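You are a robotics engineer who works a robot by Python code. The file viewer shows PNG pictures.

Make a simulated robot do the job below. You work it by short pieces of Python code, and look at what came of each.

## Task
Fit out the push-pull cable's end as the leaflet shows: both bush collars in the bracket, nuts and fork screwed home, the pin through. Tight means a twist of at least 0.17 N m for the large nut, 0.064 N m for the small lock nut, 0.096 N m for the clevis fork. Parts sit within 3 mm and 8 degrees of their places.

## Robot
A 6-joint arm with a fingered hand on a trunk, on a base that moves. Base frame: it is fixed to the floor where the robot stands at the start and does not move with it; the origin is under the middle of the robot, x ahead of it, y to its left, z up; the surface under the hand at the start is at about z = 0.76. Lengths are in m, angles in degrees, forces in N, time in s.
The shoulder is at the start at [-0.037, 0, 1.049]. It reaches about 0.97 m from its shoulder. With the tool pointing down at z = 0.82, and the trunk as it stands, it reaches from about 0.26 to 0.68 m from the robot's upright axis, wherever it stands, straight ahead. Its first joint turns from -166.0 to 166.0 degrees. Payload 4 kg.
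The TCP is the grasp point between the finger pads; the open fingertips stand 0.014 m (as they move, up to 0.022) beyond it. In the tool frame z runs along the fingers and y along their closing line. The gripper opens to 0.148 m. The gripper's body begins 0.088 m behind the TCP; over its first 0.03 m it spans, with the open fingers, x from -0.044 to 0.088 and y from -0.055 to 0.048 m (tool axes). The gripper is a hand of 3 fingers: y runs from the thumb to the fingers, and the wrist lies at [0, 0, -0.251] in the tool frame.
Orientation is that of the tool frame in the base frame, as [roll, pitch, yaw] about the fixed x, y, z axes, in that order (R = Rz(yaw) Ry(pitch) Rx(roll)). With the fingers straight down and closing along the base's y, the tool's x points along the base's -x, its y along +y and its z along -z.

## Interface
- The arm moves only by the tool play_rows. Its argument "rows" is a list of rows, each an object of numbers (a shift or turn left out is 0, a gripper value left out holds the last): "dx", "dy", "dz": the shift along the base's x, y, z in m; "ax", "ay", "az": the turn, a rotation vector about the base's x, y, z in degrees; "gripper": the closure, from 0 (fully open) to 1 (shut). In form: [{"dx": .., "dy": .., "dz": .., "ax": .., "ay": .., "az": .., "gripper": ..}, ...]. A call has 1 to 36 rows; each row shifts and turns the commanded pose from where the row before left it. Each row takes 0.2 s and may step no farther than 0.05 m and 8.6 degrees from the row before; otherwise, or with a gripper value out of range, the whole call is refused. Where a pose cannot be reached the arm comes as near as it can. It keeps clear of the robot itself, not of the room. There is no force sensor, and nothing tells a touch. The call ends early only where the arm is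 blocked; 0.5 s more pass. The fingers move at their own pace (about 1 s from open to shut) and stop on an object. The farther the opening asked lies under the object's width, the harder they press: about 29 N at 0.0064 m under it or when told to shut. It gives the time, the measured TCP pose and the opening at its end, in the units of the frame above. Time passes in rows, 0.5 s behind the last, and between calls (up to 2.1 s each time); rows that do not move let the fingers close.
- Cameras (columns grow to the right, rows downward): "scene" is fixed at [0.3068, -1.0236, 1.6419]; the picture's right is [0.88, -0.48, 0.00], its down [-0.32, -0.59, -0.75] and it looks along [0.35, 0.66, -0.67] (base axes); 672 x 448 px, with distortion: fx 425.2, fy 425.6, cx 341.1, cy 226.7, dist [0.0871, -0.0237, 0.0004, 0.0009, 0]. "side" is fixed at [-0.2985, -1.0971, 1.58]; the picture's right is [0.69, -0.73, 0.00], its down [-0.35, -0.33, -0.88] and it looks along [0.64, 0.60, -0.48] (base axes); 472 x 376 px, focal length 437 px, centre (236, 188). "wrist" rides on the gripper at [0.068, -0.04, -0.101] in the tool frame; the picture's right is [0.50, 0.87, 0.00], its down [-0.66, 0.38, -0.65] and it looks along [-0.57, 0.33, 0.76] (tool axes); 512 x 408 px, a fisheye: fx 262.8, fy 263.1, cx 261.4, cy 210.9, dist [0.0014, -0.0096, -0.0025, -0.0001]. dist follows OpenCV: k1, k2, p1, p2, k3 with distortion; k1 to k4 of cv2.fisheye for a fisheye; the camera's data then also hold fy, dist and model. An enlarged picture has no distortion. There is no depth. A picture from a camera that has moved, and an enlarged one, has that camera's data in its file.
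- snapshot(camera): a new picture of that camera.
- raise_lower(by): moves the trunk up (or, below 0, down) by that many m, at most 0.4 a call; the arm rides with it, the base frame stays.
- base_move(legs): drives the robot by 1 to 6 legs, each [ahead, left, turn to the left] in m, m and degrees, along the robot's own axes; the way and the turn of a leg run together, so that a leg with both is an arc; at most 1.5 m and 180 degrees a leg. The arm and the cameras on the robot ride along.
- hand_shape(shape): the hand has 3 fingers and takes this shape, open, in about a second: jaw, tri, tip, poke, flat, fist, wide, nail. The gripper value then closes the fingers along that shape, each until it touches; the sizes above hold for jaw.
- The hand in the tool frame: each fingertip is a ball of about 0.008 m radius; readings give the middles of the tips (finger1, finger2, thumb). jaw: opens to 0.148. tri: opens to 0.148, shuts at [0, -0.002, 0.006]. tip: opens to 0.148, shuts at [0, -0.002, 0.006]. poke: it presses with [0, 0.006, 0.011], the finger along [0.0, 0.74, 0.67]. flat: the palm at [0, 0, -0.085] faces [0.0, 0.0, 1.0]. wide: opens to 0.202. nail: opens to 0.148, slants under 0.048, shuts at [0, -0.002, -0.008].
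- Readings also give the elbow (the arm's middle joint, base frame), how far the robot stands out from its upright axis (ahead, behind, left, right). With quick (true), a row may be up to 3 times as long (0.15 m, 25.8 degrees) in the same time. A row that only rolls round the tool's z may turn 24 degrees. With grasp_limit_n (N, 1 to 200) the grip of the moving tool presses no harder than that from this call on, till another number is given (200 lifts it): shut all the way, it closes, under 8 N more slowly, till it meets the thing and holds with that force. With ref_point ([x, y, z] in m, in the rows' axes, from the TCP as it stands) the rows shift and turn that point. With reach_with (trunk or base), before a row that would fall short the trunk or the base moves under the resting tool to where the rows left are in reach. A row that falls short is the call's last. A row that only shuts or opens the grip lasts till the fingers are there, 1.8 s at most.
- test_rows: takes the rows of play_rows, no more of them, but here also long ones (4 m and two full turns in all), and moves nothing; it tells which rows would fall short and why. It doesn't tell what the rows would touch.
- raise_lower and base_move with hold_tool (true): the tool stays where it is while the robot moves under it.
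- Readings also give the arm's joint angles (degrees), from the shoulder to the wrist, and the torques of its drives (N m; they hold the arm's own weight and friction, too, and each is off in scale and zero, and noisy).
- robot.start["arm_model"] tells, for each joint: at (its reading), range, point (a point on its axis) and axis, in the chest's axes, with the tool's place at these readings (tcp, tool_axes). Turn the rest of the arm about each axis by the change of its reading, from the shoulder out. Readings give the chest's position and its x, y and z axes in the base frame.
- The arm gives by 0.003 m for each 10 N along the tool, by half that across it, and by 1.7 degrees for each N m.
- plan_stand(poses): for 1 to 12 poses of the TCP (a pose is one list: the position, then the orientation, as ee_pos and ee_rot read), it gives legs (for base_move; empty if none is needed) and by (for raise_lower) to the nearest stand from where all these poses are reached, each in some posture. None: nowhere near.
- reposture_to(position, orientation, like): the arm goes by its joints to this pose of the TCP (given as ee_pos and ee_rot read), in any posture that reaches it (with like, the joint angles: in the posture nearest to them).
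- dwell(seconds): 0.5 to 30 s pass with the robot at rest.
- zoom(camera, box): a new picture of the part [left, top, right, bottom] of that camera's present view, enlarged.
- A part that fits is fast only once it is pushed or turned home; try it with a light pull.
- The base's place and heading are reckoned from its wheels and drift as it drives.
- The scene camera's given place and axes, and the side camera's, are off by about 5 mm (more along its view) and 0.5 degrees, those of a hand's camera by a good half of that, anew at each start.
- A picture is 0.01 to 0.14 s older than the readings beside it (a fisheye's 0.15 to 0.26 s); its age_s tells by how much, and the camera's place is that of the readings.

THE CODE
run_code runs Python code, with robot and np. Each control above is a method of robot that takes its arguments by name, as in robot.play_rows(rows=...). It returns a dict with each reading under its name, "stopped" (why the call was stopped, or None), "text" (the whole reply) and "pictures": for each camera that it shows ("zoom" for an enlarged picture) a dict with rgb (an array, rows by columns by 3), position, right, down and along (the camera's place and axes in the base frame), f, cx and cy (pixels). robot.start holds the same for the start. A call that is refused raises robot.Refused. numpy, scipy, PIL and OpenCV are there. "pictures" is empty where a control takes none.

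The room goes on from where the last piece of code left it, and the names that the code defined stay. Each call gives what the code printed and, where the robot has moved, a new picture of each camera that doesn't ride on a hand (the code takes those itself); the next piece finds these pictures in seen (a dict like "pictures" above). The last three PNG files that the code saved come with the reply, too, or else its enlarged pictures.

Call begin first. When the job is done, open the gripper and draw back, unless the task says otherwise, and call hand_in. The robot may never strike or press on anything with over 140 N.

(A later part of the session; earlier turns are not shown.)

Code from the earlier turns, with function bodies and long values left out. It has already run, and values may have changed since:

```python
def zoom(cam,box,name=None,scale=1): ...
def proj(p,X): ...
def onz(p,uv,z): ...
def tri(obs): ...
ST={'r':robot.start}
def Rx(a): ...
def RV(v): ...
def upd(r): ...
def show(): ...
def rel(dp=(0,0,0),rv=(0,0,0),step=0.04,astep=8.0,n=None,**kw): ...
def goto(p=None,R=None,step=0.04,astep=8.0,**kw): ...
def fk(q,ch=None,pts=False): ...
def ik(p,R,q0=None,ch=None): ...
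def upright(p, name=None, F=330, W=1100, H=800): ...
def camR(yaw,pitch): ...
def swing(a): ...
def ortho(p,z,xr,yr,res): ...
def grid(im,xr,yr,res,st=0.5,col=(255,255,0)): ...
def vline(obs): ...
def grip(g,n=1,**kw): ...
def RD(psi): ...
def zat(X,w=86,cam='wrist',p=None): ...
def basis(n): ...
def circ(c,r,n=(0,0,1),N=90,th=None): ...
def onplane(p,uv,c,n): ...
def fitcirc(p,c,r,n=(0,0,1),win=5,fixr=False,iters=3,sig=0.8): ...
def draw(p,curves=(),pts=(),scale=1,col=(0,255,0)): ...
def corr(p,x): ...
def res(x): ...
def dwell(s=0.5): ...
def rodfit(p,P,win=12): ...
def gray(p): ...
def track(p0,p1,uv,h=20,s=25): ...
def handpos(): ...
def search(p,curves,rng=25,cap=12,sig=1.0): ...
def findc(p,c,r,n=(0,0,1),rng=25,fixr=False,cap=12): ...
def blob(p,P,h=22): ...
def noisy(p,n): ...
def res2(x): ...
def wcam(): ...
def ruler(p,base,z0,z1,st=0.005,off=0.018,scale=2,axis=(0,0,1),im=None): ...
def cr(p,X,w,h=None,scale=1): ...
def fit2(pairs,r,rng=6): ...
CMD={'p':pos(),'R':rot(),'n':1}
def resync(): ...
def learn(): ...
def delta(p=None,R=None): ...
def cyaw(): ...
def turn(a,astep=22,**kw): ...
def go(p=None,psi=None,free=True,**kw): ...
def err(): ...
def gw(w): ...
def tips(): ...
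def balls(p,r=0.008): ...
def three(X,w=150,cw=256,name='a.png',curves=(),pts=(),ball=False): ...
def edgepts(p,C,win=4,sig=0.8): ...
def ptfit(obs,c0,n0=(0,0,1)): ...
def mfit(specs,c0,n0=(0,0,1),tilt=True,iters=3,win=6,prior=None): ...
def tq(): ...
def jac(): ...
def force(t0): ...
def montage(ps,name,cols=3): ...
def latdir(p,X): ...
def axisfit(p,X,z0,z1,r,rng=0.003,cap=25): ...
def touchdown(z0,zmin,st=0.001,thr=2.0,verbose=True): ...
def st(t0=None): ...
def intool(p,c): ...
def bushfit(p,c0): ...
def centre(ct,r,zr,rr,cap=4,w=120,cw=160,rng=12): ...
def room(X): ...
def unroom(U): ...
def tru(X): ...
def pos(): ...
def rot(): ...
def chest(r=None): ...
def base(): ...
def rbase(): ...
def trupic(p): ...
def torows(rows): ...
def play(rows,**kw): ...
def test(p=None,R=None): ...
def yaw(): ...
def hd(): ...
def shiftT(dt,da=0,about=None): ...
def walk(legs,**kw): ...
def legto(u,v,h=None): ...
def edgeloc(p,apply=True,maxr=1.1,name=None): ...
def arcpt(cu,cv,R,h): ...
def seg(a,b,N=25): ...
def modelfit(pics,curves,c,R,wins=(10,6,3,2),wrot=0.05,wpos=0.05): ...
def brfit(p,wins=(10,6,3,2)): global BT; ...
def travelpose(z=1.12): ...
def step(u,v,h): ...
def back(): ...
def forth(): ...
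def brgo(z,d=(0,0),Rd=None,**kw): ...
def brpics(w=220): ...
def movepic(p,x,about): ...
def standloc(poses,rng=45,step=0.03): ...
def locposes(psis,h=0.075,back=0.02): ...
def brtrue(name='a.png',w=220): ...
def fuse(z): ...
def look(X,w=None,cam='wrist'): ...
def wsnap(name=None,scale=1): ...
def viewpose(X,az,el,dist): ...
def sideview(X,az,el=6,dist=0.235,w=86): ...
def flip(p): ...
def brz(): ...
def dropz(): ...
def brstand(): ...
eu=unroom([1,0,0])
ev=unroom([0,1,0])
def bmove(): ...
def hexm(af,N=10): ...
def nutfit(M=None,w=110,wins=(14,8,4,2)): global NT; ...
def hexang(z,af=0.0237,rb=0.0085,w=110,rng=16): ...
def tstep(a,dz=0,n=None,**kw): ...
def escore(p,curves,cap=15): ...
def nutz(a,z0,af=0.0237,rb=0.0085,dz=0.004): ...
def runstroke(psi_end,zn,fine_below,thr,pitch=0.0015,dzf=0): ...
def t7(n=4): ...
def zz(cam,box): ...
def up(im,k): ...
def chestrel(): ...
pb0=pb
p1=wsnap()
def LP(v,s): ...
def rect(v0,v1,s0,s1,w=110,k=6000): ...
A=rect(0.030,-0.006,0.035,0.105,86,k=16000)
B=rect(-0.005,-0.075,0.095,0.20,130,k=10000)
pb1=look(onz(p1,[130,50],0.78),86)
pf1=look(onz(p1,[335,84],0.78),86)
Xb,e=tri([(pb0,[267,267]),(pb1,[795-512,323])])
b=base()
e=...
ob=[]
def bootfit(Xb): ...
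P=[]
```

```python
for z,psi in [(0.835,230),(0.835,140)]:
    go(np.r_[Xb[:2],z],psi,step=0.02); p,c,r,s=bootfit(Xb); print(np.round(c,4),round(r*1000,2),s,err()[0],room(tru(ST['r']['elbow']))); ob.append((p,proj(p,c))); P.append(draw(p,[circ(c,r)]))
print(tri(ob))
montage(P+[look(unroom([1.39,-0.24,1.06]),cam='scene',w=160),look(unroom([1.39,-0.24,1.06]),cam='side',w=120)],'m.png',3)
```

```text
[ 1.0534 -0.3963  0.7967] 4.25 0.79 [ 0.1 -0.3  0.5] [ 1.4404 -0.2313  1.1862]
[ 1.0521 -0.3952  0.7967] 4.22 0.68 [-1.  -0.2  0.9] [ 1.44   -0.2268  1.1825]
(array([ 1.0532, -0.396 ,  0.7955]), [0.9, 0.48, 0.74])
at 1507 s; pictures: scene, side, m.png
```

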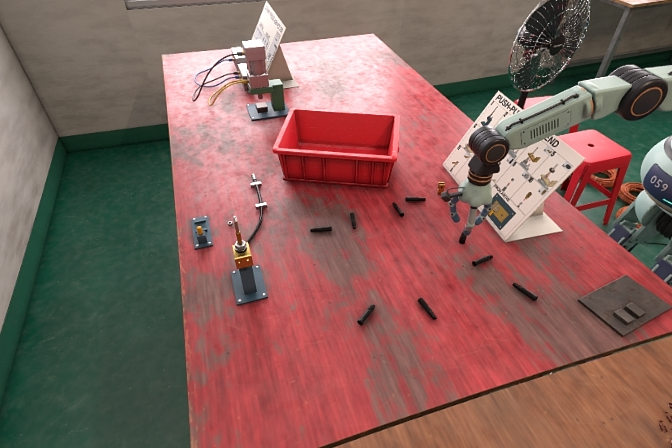

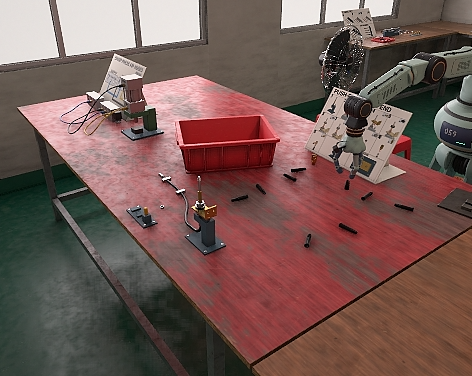

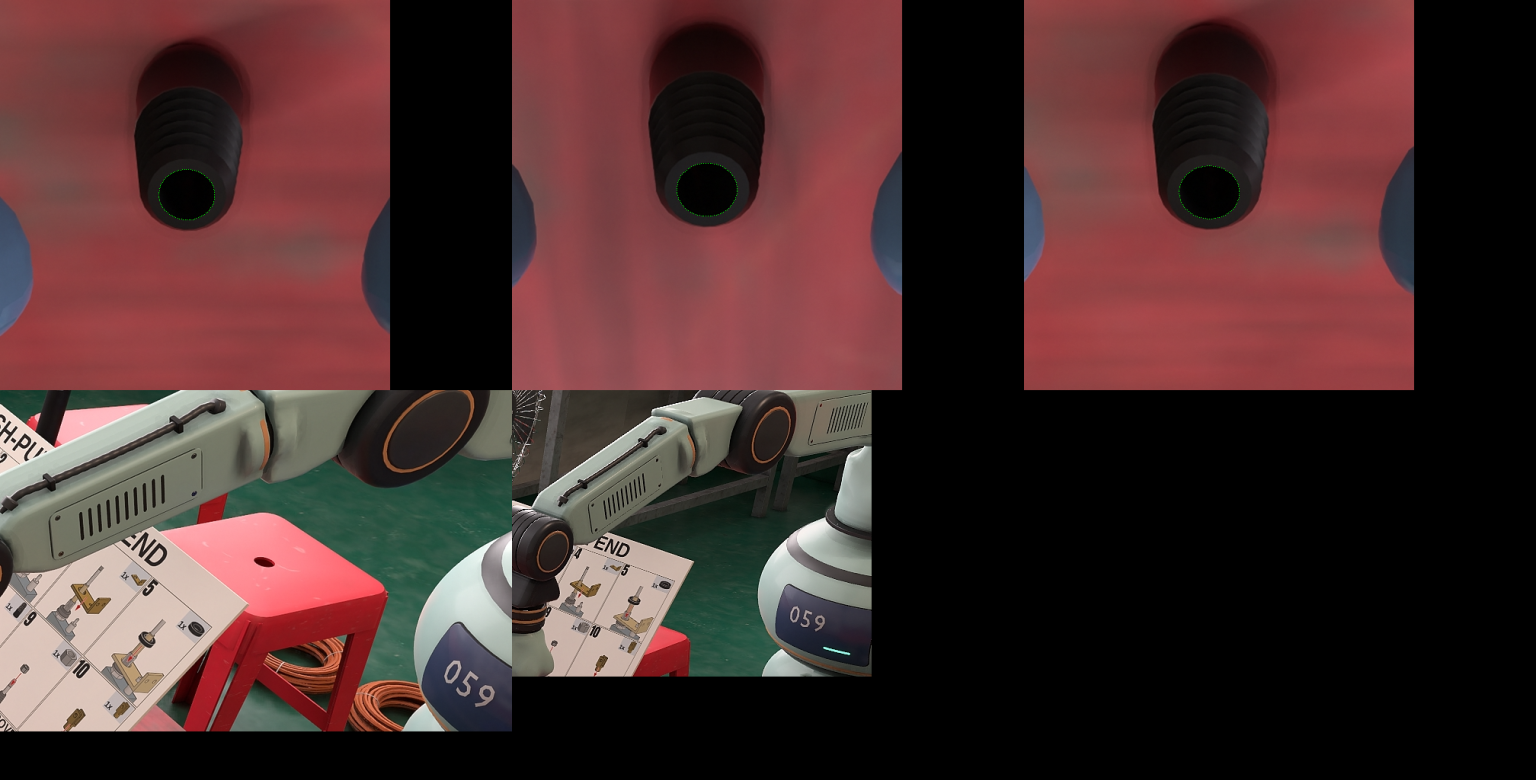

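```python
Xb=np.array([1.0530,-0.396,0.796])
grip(gw(0.034),2)
go(np.r_[Xb[:2],0.80],140,step=0.015); go(np.r_[Xb[:2],0.7825],140,step=0.008); dwell()
T0=tq()
p,c,r,s=bootfit(Xb); print(c,r,s,np.round(intool(p,c)*1000,1),pos(),room(tru(ST['r']['elbow'])))
three(Xb-[0,0,0.015],130,name='m.png',ball=True);
```

```text
[ 1.0547 -0.3962  0.796 ] 0.004313622705352501 0.49 [ -0.6   0.2 -11.7] [ 1.0546 -0.3963  0.7842] [ 1.4399 -0.2309  1.1245]
at 1512 s; pictures: scene, side, m.png
```

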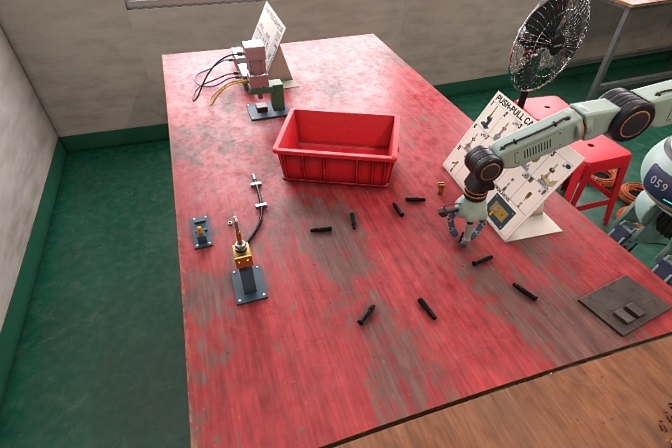

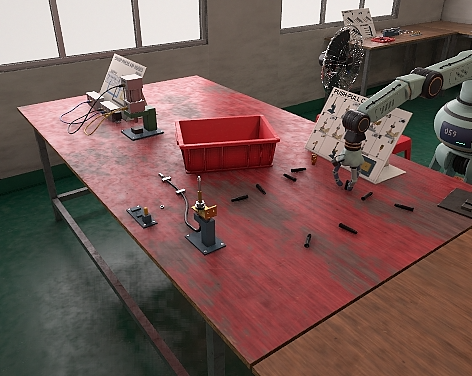

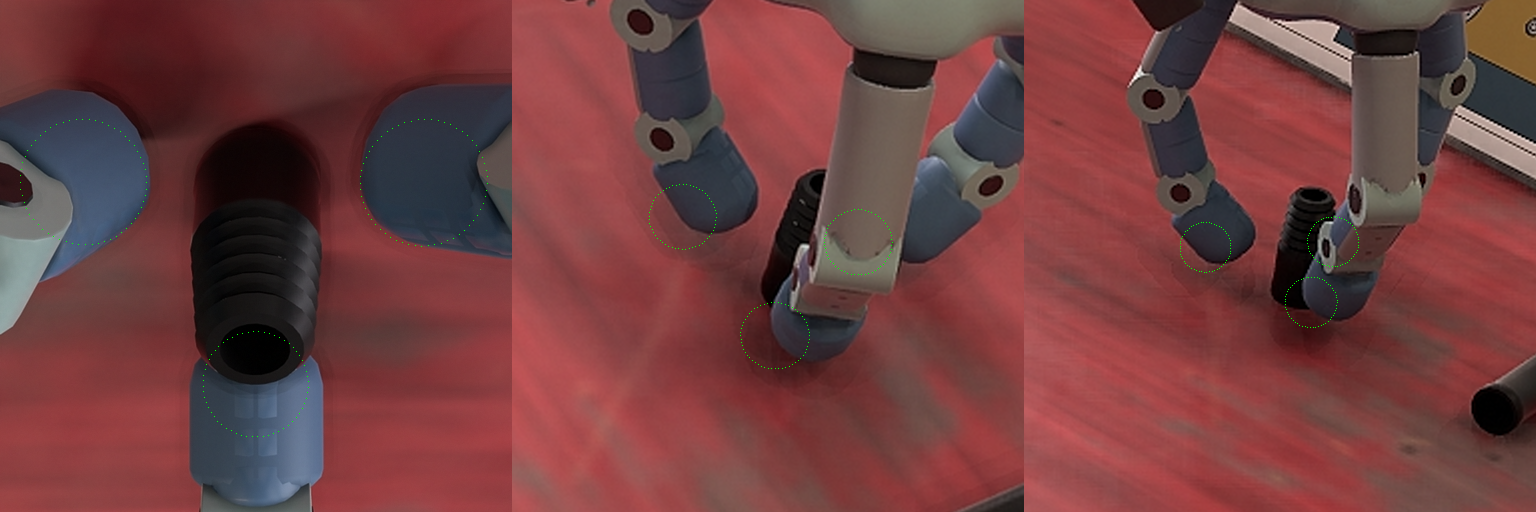

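```python
for w in (0.026,0.021,0.017,0.009):
    grip(gw(w),2,grasp_limit_n=9); dwell(); st(T0)
def btop(zt=-0.012):
    X=pos()+rot()@np.array([0,0,zt]); p=look(X,120); c,r,s=findc(p,X,0.00425,rng=30,cap=5,fixr=True); return np.round(intool(p,c)*1000,2),s,draw(p,[circ(c,r)])
a0=btop(); 
rel((0,0,0.012),step=0.004); dwell(); a1=btop(); dwell(5); a2=btop(); dwell(10); a3=btop()
for a in (a0,a1,a2,a3): print(a[:2])
st(T0)
X=pos()
montage([a0[2],a3[2],look(X+[0.012,0,-0.005],cam='scene',w=50),look(X+[0.012,0,-0.005],cam='side',w=40)],'m.png',2)
```

```text
0.0257 [[18.0, 11.4, 6.0], [-18.0, 10.9, 6.0], [0.1, -19.5, 6.0]] [ 1.3 -0.3  1.3] [-0.  -0.1 -0.3]
0.0215 [[16.4, 10.3, 5.6], [-16.4, 8.6, 6.1], [-0.1, -19.4, 6.1]] [ 1.3 -0.3  1.2] [-0.  -0.2 -0.3]
0.019 [[12.6, 6.3, 5.2], [-13.1, 7.1, 4.8], [0.0, -14.8, 4.7]] [ 1.3 -0.3  1.2] [-0.1 -0.3 -0. ]
0.019 [[12.6, 6.3, 5.2], [-13.1, 7.1, 4.8], [0.0, -14.8, 4.7]] [ 1.3 -0.2  1.2] [ 0.  -0.1 -0.2]
(array([ -2.19,   2.41, -11.85]), np.float64(0.86))
(array([ -1.63,   2.08, -12.54]), np.float64(0.77))
(array([ -1.43,   2.2 , -12.58]), np.float64(0.72))
(array([ -1.78,   2.71, -12.54]), np.float64(0.68))
0.0188 [[12.7, 8.1, 4.7], [-13.2, 9.0, 5.2], [0.0, -14.8, 4.7]] [0.3 0.9 2.1] [ 0.2 -0.1  0.2]
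at 1534 s; pictures: scene, side, m.png
```

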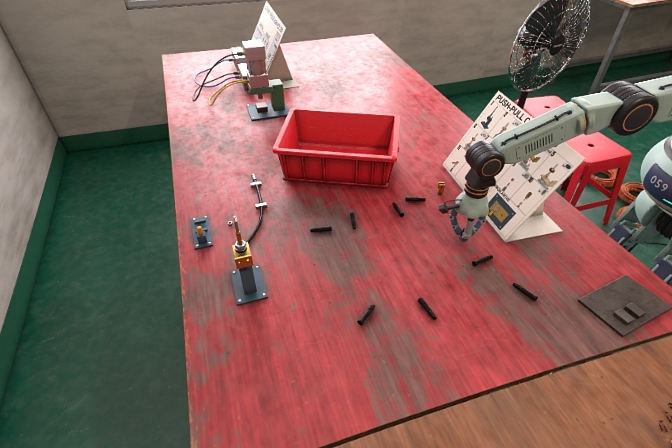

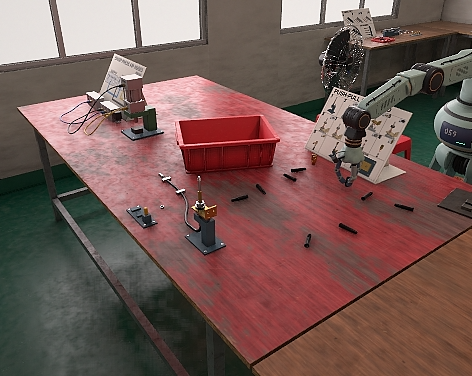

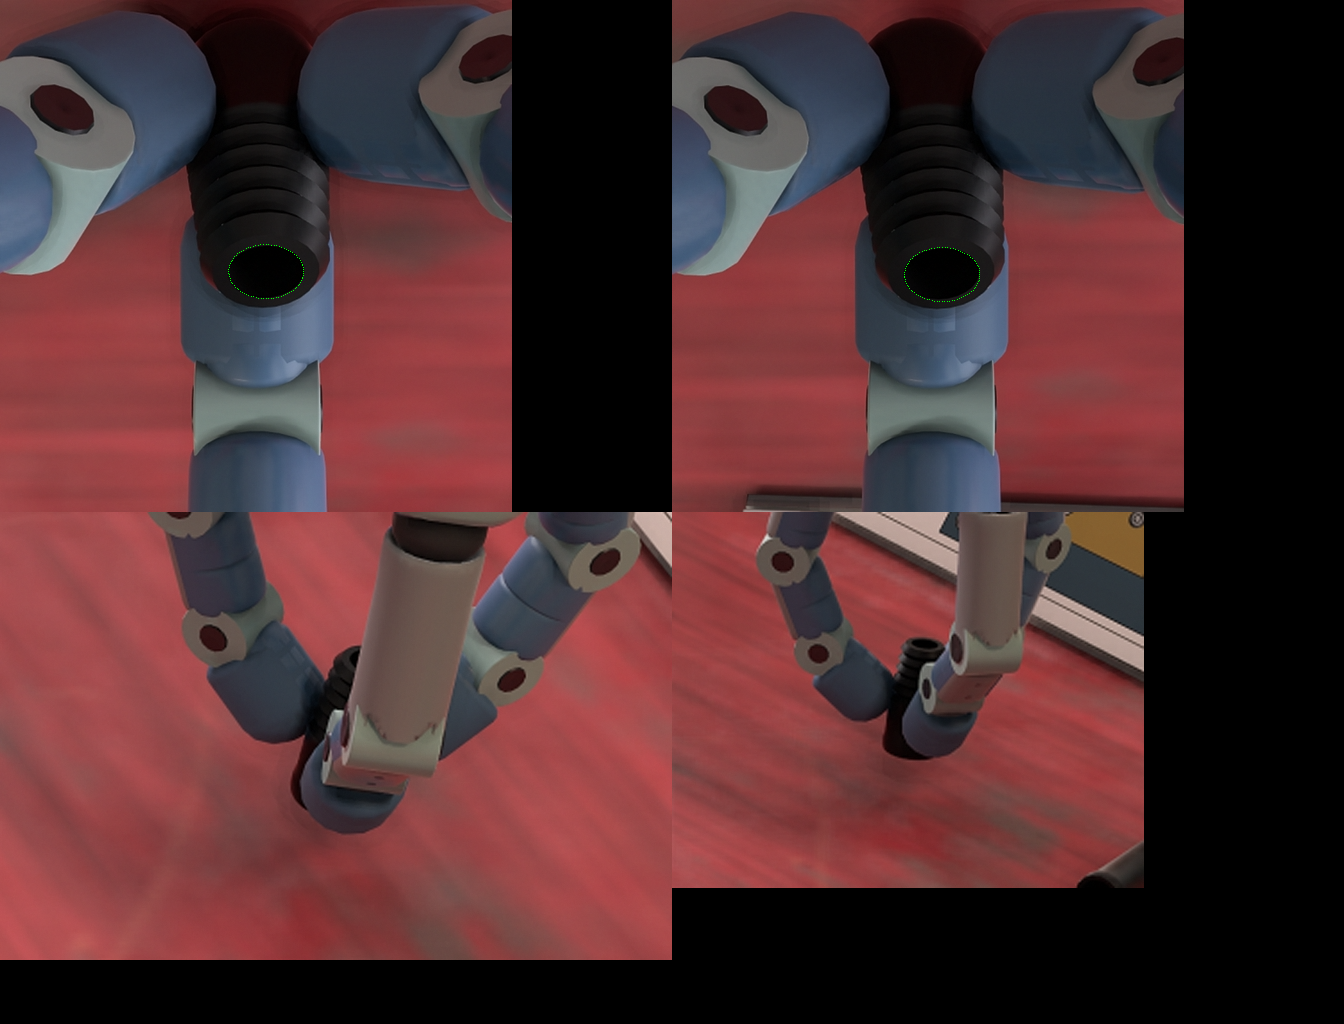

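```python
def bpix():
    p=zoom('wrist',[200,130,320,250]); p=fuse(p); X=pos()+rot()@np.array([-0.0015,0.002,-0.012]); c,r,s=findc(p,X,0.00425,rng=30,cap=5,fixr=True); return np.round(proj(p,c),1),s,draw(p,[circ(c,r)])
L=[bpix()]
for i in range(4): dwell(10); L.append(bpix())
for l in L: print(l[:2])
montage([L[0][2],L[-1][2],look(X+[0.012,0,-0.005],cam='side',w=30)],'m.png',3)
```

```text
(array([265.1, 409.9]), np.float64(0.83))
(array([264.9, 410.6]), np.float64(0.79))
(array([263.3, 408.4]), np.float64(0.75))
(array([264.3, 406.1]), np.float64(0.77))
(array([261.2, 417.1]), np.float64(0.74))
at 1574 s; pictures: scene, side, m.png
```

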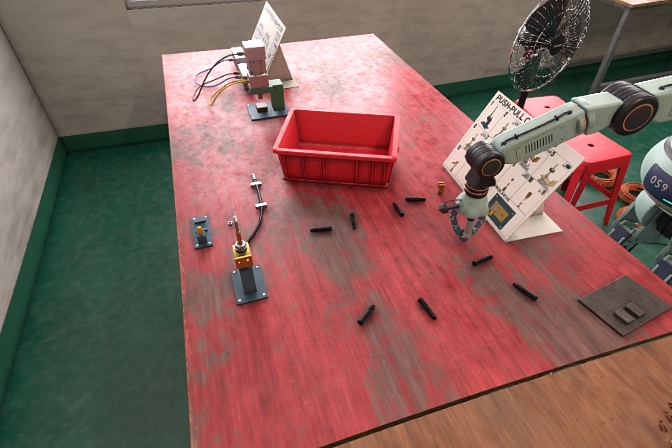

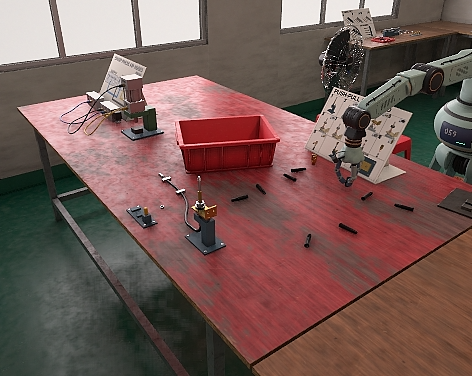

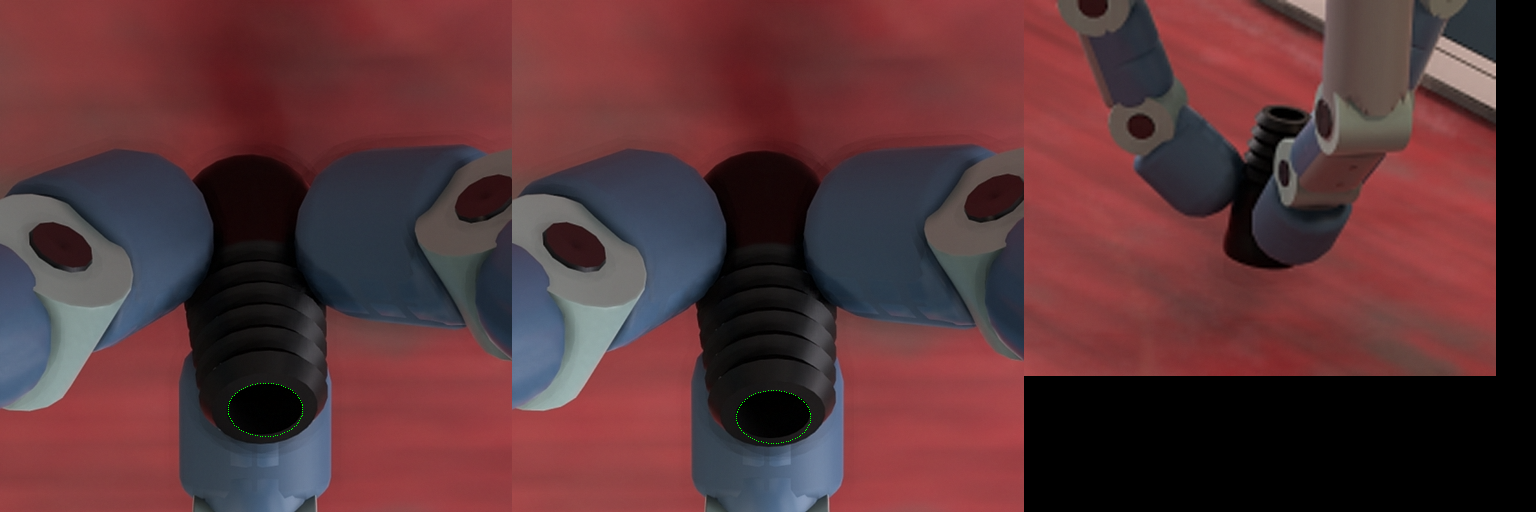

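```python
L=[]
for k in range(3):
    for i in range(3): play([dict(dy=0.012),dict(dy=-0.012),dict(dx=0.012),dict(dx=-0.012),dict(dz=0.012),dict(dz=-0.012)])
    dwell(); L.append(bpix()); print(L[-1][:2]); st()
montage([l[2] for l in L],'m.png',3)
```

```text
(array([271.3, 417.9]), np.float64(0.81))
0.0191 [[13.0, 6.2, 3.7], [-11.5, 6.8, 5.1], [0.1, -15.2, 4.1]] [-0.   2.3 -1.8] 
(array([273.4, 412.4]), np.float64(0.78))
0.0192 [[12.3, 6.8, 4.3], [-12.1, 6.4, 4.2], [0.4, -14.9, 4.2]] [ 1.4 -0.1 -1.3] 
(array([280.8, 406.1]), np.float64(0.76))
0.019 [[12.6, 5.5, 4.3], [-11.4, 5.8, 3.9], [-0.2, -15.5, 4.1]] [ 0.1 -0.3  0.2]
at 1590 s; pictures: scene, side, m.png
```

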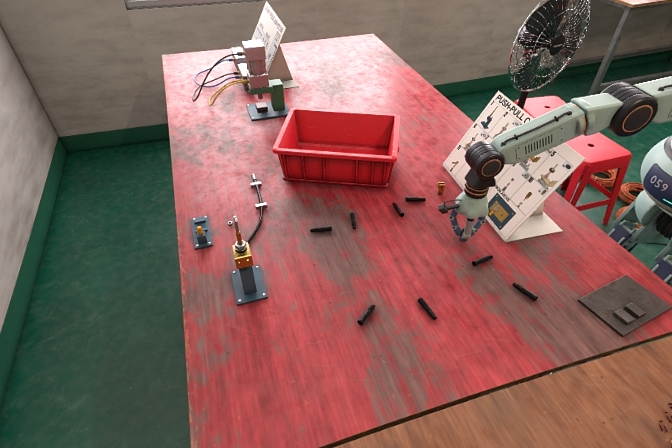

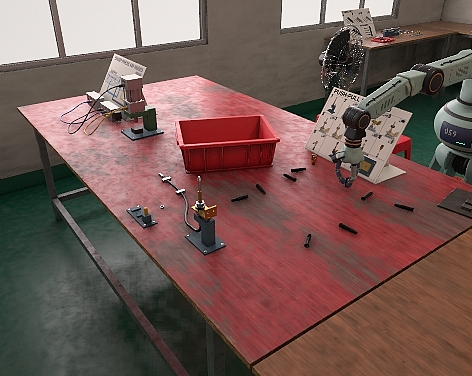

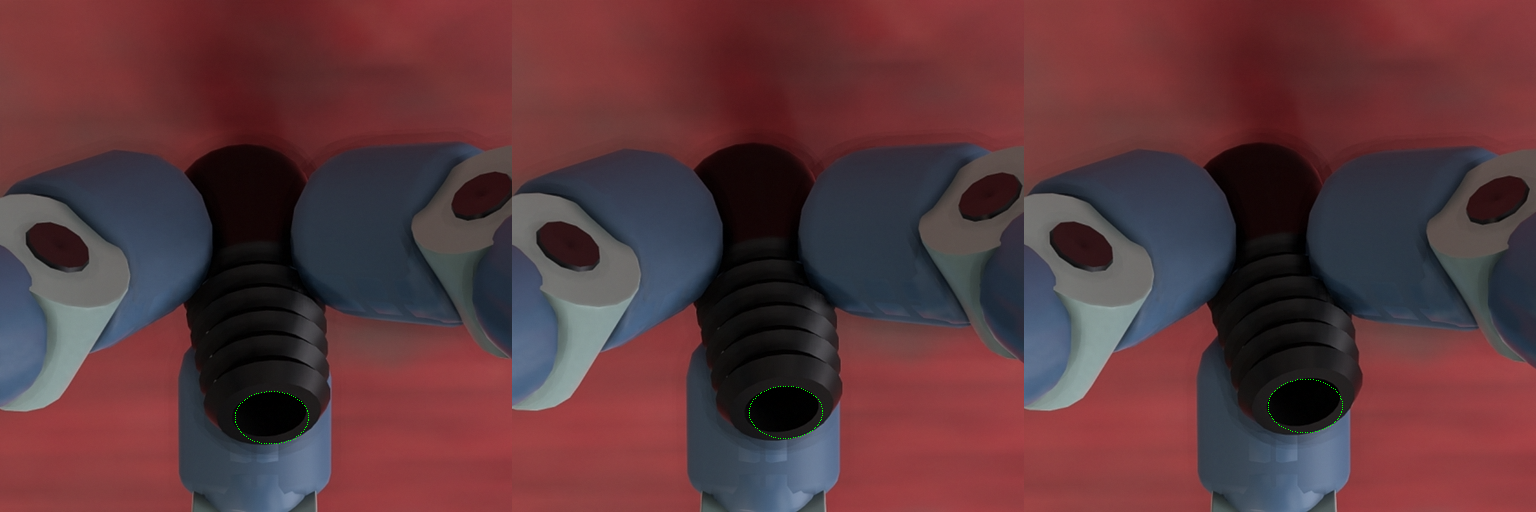

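```python
T0=tq(); ims=[]
z=CMD['p'][2]; print(z)
rel((0,0,-0.005),step=0.003); dwell()
for i in range(9):
    rel((0,0,-0.001)); dwell(); F=force(T0); b_=bpix(); print(round(CMD['p'][2],4),np.round(F,1),b_[:2])
    ims.append(b_[2])
    if F[2]>2.0: break
X=pos()
montage([ims[0],ims[-1],look(X+[0.012,0,-0.005],cam='side',w=30),look(X+[0.012,0,-0.005],cam='scene',w=40)],'m.png',2)
```

```text
0.7948345966629066
0.7888 [ 0.2 -0.1 -0. ] (array([280.8, 399.8]), np.float64(0.74))
0.7878 [ 0.2 -0.   0.2] (array([282.7, 401.9]), np.float64(0.77))
0.7868 [-0.1  0.1  0.2] (array([282.9, 401.9]), np.float64(0.74))
0.7858 [0.1 0.  0.2] (array([283.1, 401.8]), np.float64(0.77))
0.7848 [ 0.   0.  -0.3] (array([282.8, 401.8]), np.float64(0.76))
0.7838 [-0.  -0.4  2.8] (array([283. , 404.3]), np.float64(0.76))
at 1597 s; pictures: scene, side, m.png
```

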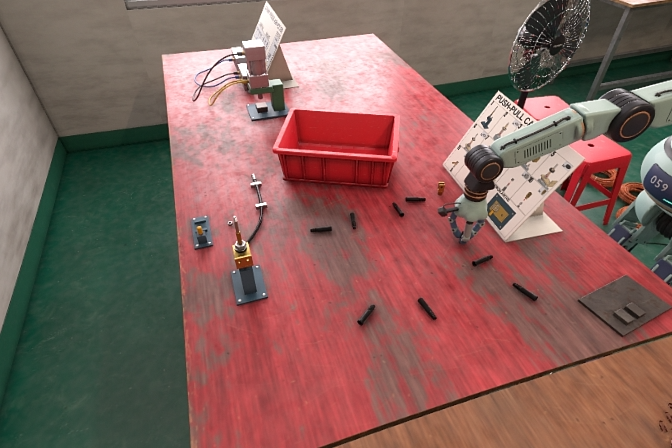

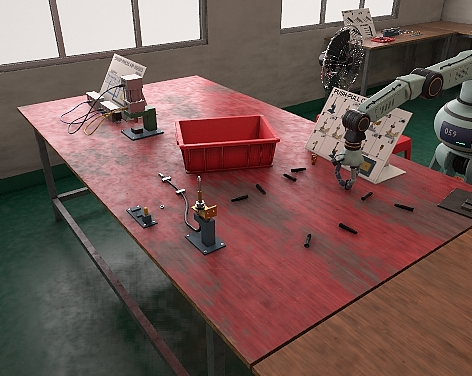

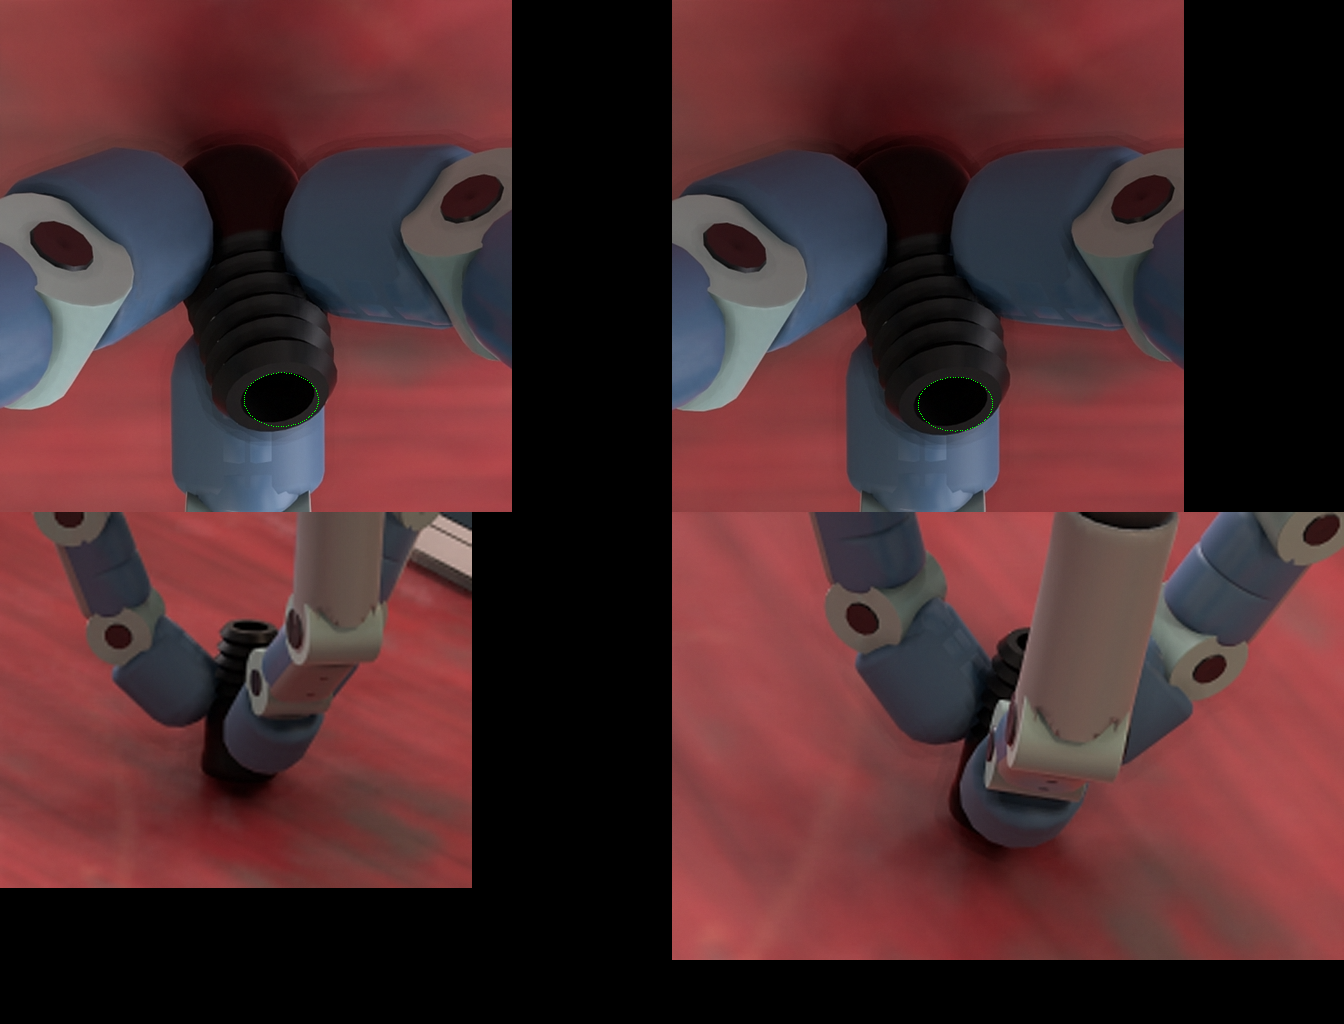

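```python
grip(gw(0.0215),3); dwell(1.0); st(T0); b1=bpix()
grip(gw(0.026),2); dwell(1.0); st(T0); b2=bpix()
montage([b1[2],b2[2],look(X+[0.012,0,-0.005],cam='side',w=30)],'m.png',3)
```

```text
0.022 [[13.8, 7.1, 4.0], [-13.2, 6.6, 4.8], [0.6, -16.6, 4.9]] [-0.4 -0.7  0.9] [-0.4 -0.5  0.8]
0.0262 [[18.5, 11.1, 6.4], [-17.9, 11.0, 5.1], [-0.2, -21.1, 5.7]] [0.  0.3 0.5] [ 0.1 -0.  -0.1]
at 1601 s; pictures: scene, side, m.png
```

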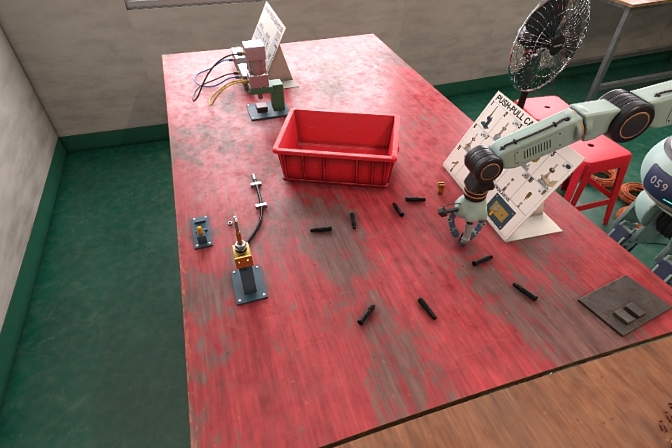

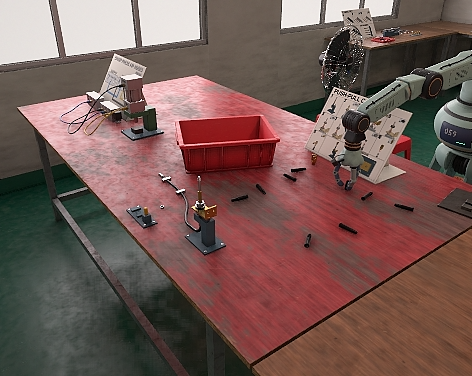

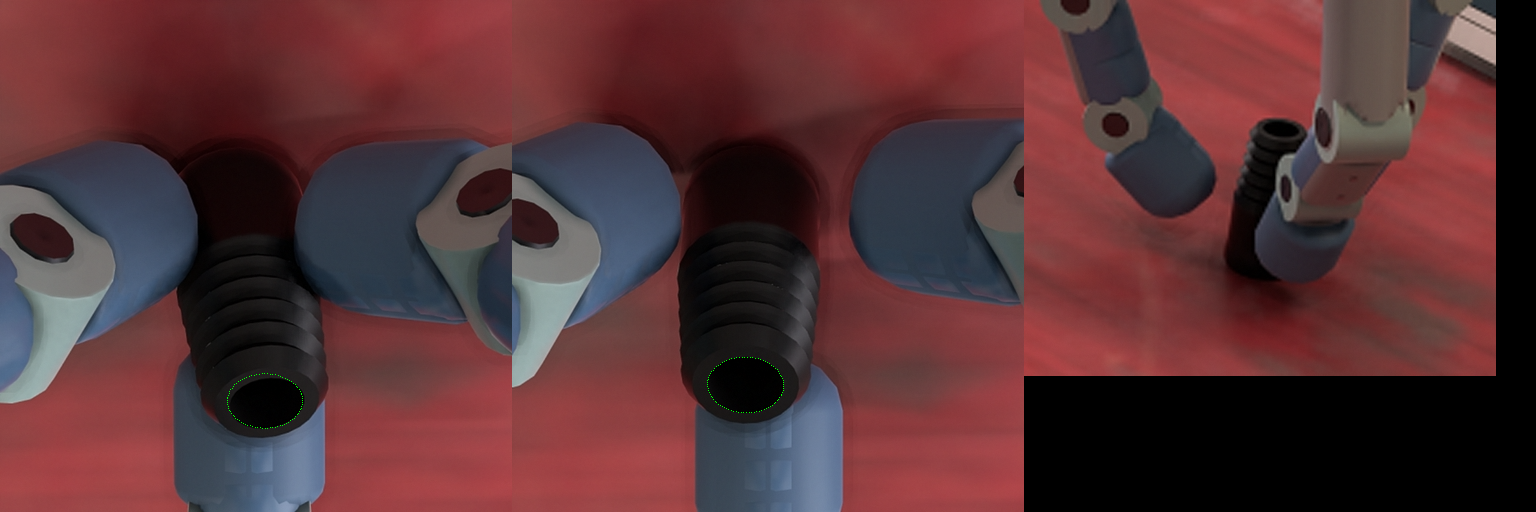

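```python
grip(gw(0.036),2)
go(np.r_[Xb[:2],0.88],step=0.02); go(None,115)
ims=[]
for sh in ['jaw','tri','nail']:
    upd(robot.hand_shape(shape=sh)); grip(gw(0.017),2); dwell(); st()
    X=pos()+[0.012,0,0.015]
    ims+=[look(pos(),200),look(X,cam='side',w=36),look(X,cam='scene',w=56)]
montage(ims,'m.png',3)
```

```text
0.0175 [[13.3, 7.9, 6.6], [-14.4, 8.6, 6.0], [0.0, -17.0, 6.0]] [ 0.3 -0.6  0.5] 
0.0157 [[14.2, 8.2, 5.7], [-14.2, 8.2, 5.7], [0.3, -16.0, 6.1]] [ 0.3 -0.6  0.5] 
0.0177 [[13.9, 8.0, -8.7], [-13.7, 8.3, -7.9], [-0.2, -17.2, -8.3]] [ 0.3 -0.6  0.4]
at 1619 s; pictures: scene, side, m.png
```

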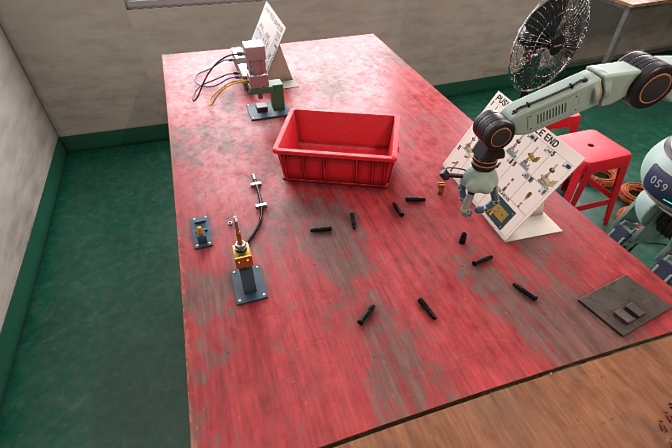

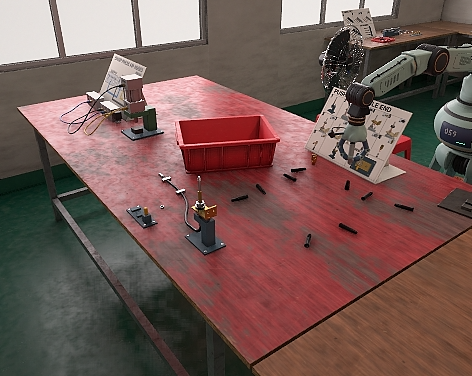

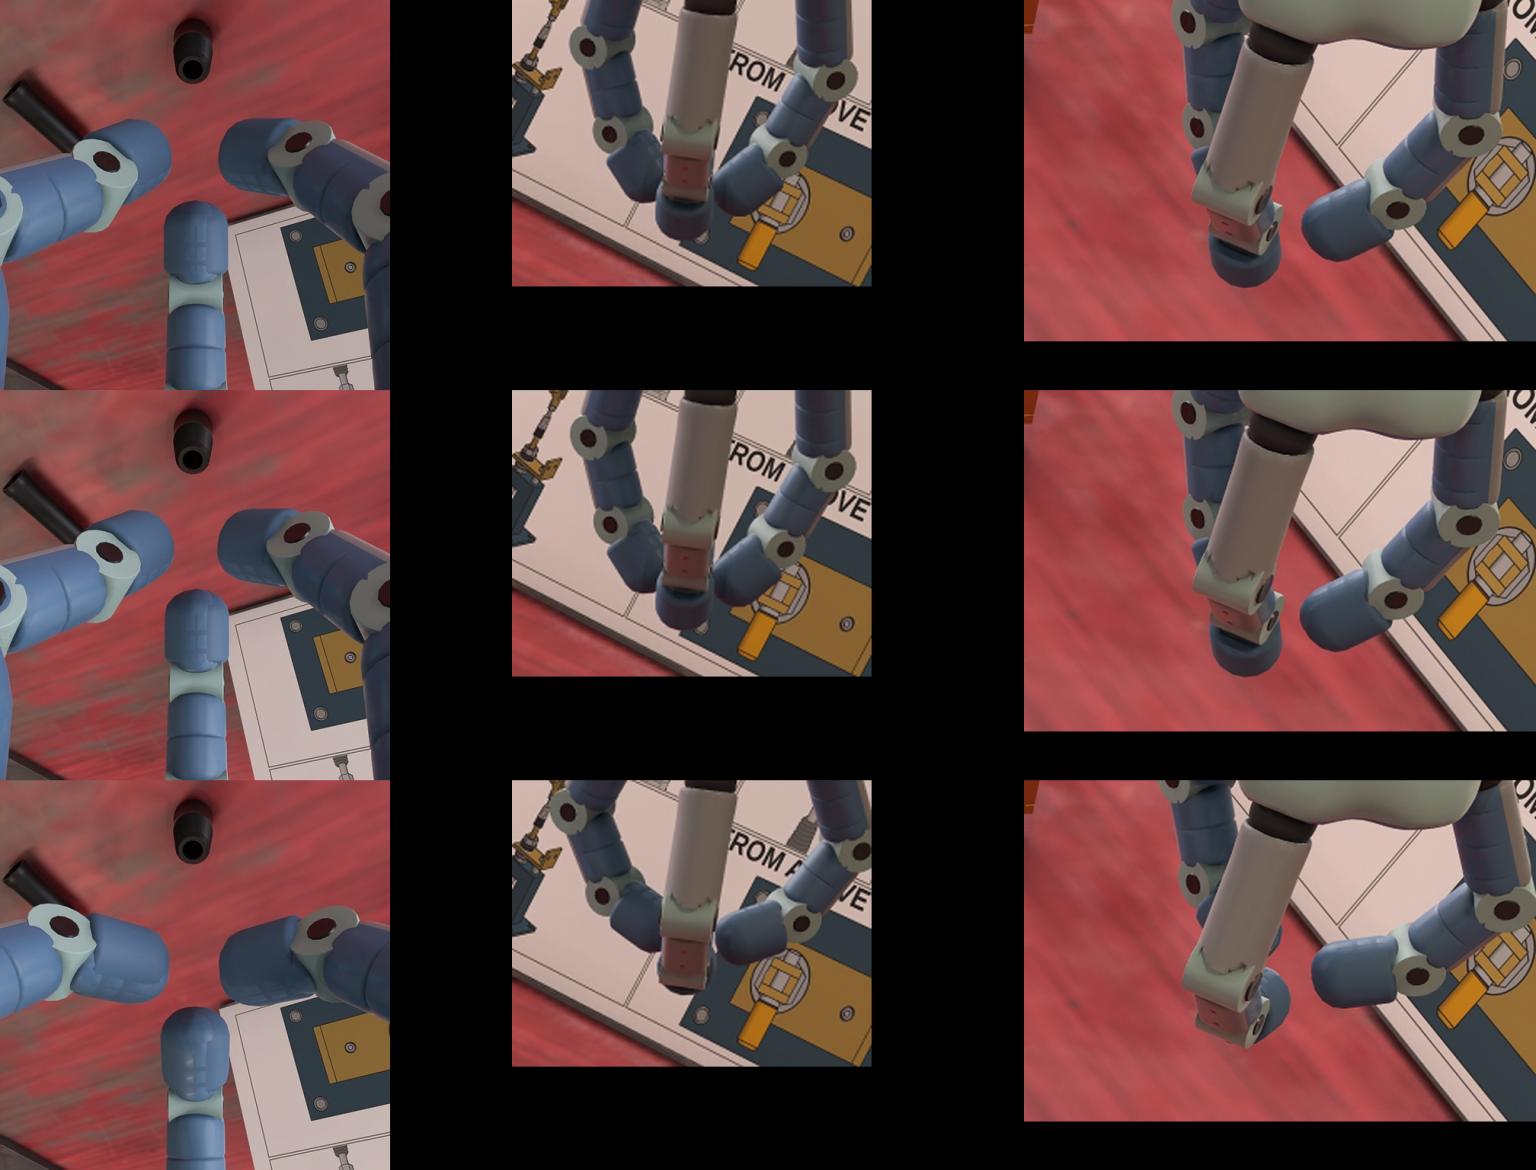

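```python
grip(gw(0.031),2)
go(np.r_[Xb[:2],0.83],140,step=0.02)
p,c,r,s=bootfit(Xb); print(c,r,s,err()[0])
go(np.r_[c[:2],0.80],140,step=0.015)
p,c2,r,s=bootfit(c); print(c2,r,s,np.round(intool(p,c2)*1000,1),err()[0])
Xb=(c+c2)/2
go(np.r_[Xb[:2],0.772],140,step=0.01)
p,c3,r,s=bootfit(Xb); print(c3,r,s,np.round(intool(p,c3)*1000,1),err()[0],room(tru(ST['r']['elbow'])))
montage([look(Xb-[0,0,0.018],170),look(Xb+[0.012,0,-0.015],cam='side',w=36),look(unroom([1.39,-0.24,1.06]),cam='side',w=100)],'m.png',3)
```

```text
[ 1.0507 -0.3971  0.796 ] 0.004240061841771531 0.78 [-1.9  0.1 -0.4]
[ 1.0519 -0.3973  0.796 ] 0.004254024821278995 0.48 [-0.6  0.1  3.8] [ 1.3 -0.8 -0.6]
[ 1.0524 -0.3985  0.796 ] 0.004309142699921004 0.48 [ -0.6  -0.6 -23.3] [ 1.1 -0.5  0.4] [ 1.4482 -0.2332  1.0939]
at 1625 s; pictures: scene, side, m.png
```

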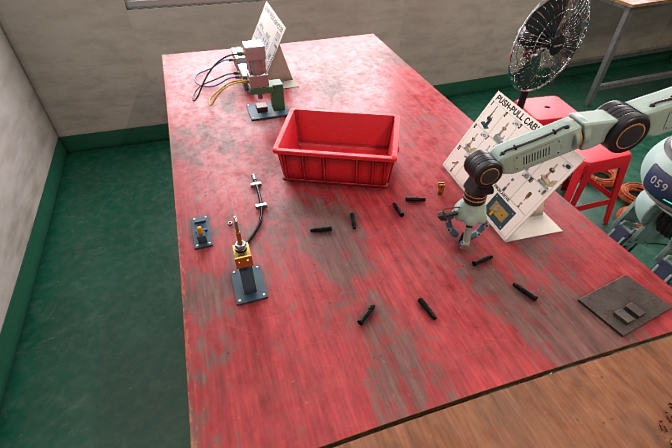

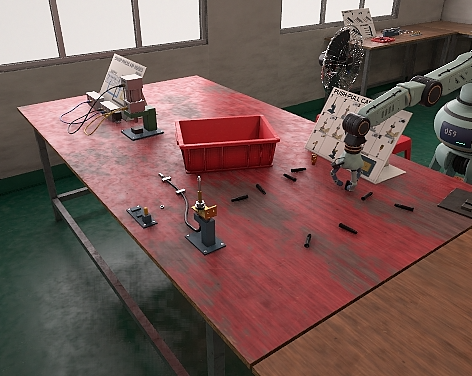

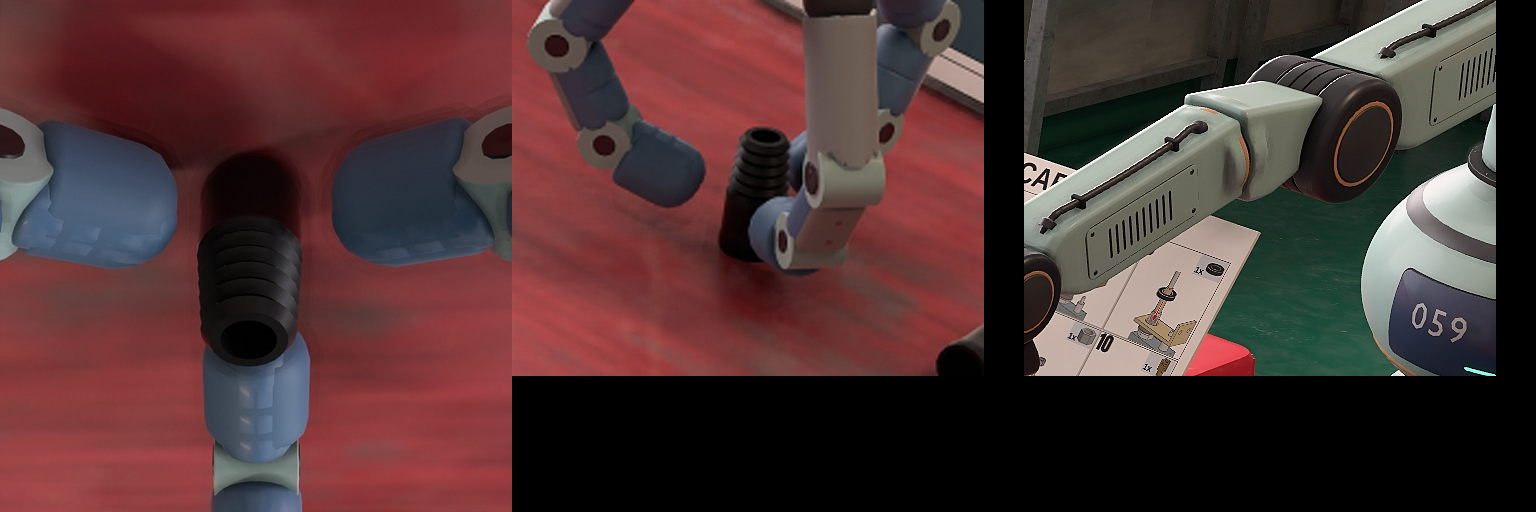

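```python
Xb=np.array([1.0517,-0.3977,0.796])
for t in (0,3,4,5):
    R=RV(ev*t)@RD(140)
    q,e=ik(np.r_[Xb[:2],0.7615],R); P=fk(q,pts=True)[2]
    print(t,np.round(q,1),round(e,1),np.round([room(x) for x in P[3:6]],3).tolist())
```

```text
0 [  5.3  91.4   0.   12.1   0.4  71.4 114.9] 1.7 [[1.448, -0.232, 1.084], [1.331, -0.222, 1.086], [1.109, -0.204, 1.012]]
3 [  5.3  82.6   0.   30.9   0.8  58.8 114.6] 0.0 [[1.44, -0.231, 1.142], [1.325, -0.221, 1.123], [1.119, -0.203, 1.012]]
4 [  5.4  80.9   0.   34.6   0.9  55.8 114.5] 0.0 [[1.44, -0.231, 1.153], [1.326, -0.221, 1.13], [1.123, -0.203, 1.012]]
5 [  5.4  79.5   0.   37.8   1.1  53.1 114.4] 0.0 [[1.44, -0.231, 1.162], [1.326, -0.221, 1.136], [1.128, -0.203, 1.011]]
at 1625 s; pictures: none, as the robot has not moved
```

```python
R4=RV(ev*4)@RD(140)
g=Xb-eu*0.0006
goto(np.r_[g[:2],0.772],R4,astep=1.5); dwell(); print(err(),room(tru(ST['r']['elbow'])))
goto(np.r_[g[:2],0.766],R4,step=0.004); dwell(); T0=tq(); dwell(); T0=(T0+tq())/2
while CMD['p'][2]>0.758:
    rel((0,0,-0.001)); dwell(); F=force(T0); print(np.round(CMD['p'][2],4),err()[0],np.round(F,1))
    if F[2]>1.0: break
p,c3,r,s=bootfit(Xb); print(c3,r,s,np.round(intool(p,c3-[0,0,0.0275])*1000,1),err()[0],room(tru(ST['r']['elbow'])))
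montage([look(Xb-[0,0,0.018],170),look(Xb+[0.012,0,-0.015],cam='side',w=36),look(unroom([1.39,-0.24,1.06]),cam='side',w=100)],'m.png',3)
```

```text
(array([-0.8,  0.6, -0.5]), array([-0.12, -0.12,  0.2 ])) [ 1.4399 -0.231   1.1614]
0.765 [ 0.4 -0.3 -0.1] [0.1 0.  0.1]
0.764 [ 0.4 -0.3  1. ] [0.1 0.1 0.1]
0.763 [0.3 0.4 0.5] [ 0.   0.  -0.5]
0.762 [-0.7  1.6 -1.5] [ 0.1 -0.1 -0.2]
0.761 [-0.5  0.5 -1.3] [-0.   0.1 -0. ]
0.76 [-0.2  0.5 -0.3] [ 0.7 -0.1  2.1]
[ 1.0508 -0.3974  0.796 ] 0.004215006981857278 0.46 [ 0.3 -0.5 -8.4] [-0.2  0.5 -0.3] [ 1.4385 -0.2285  1.1489]
at 1634 s; pictures: scene, side, m.png
```

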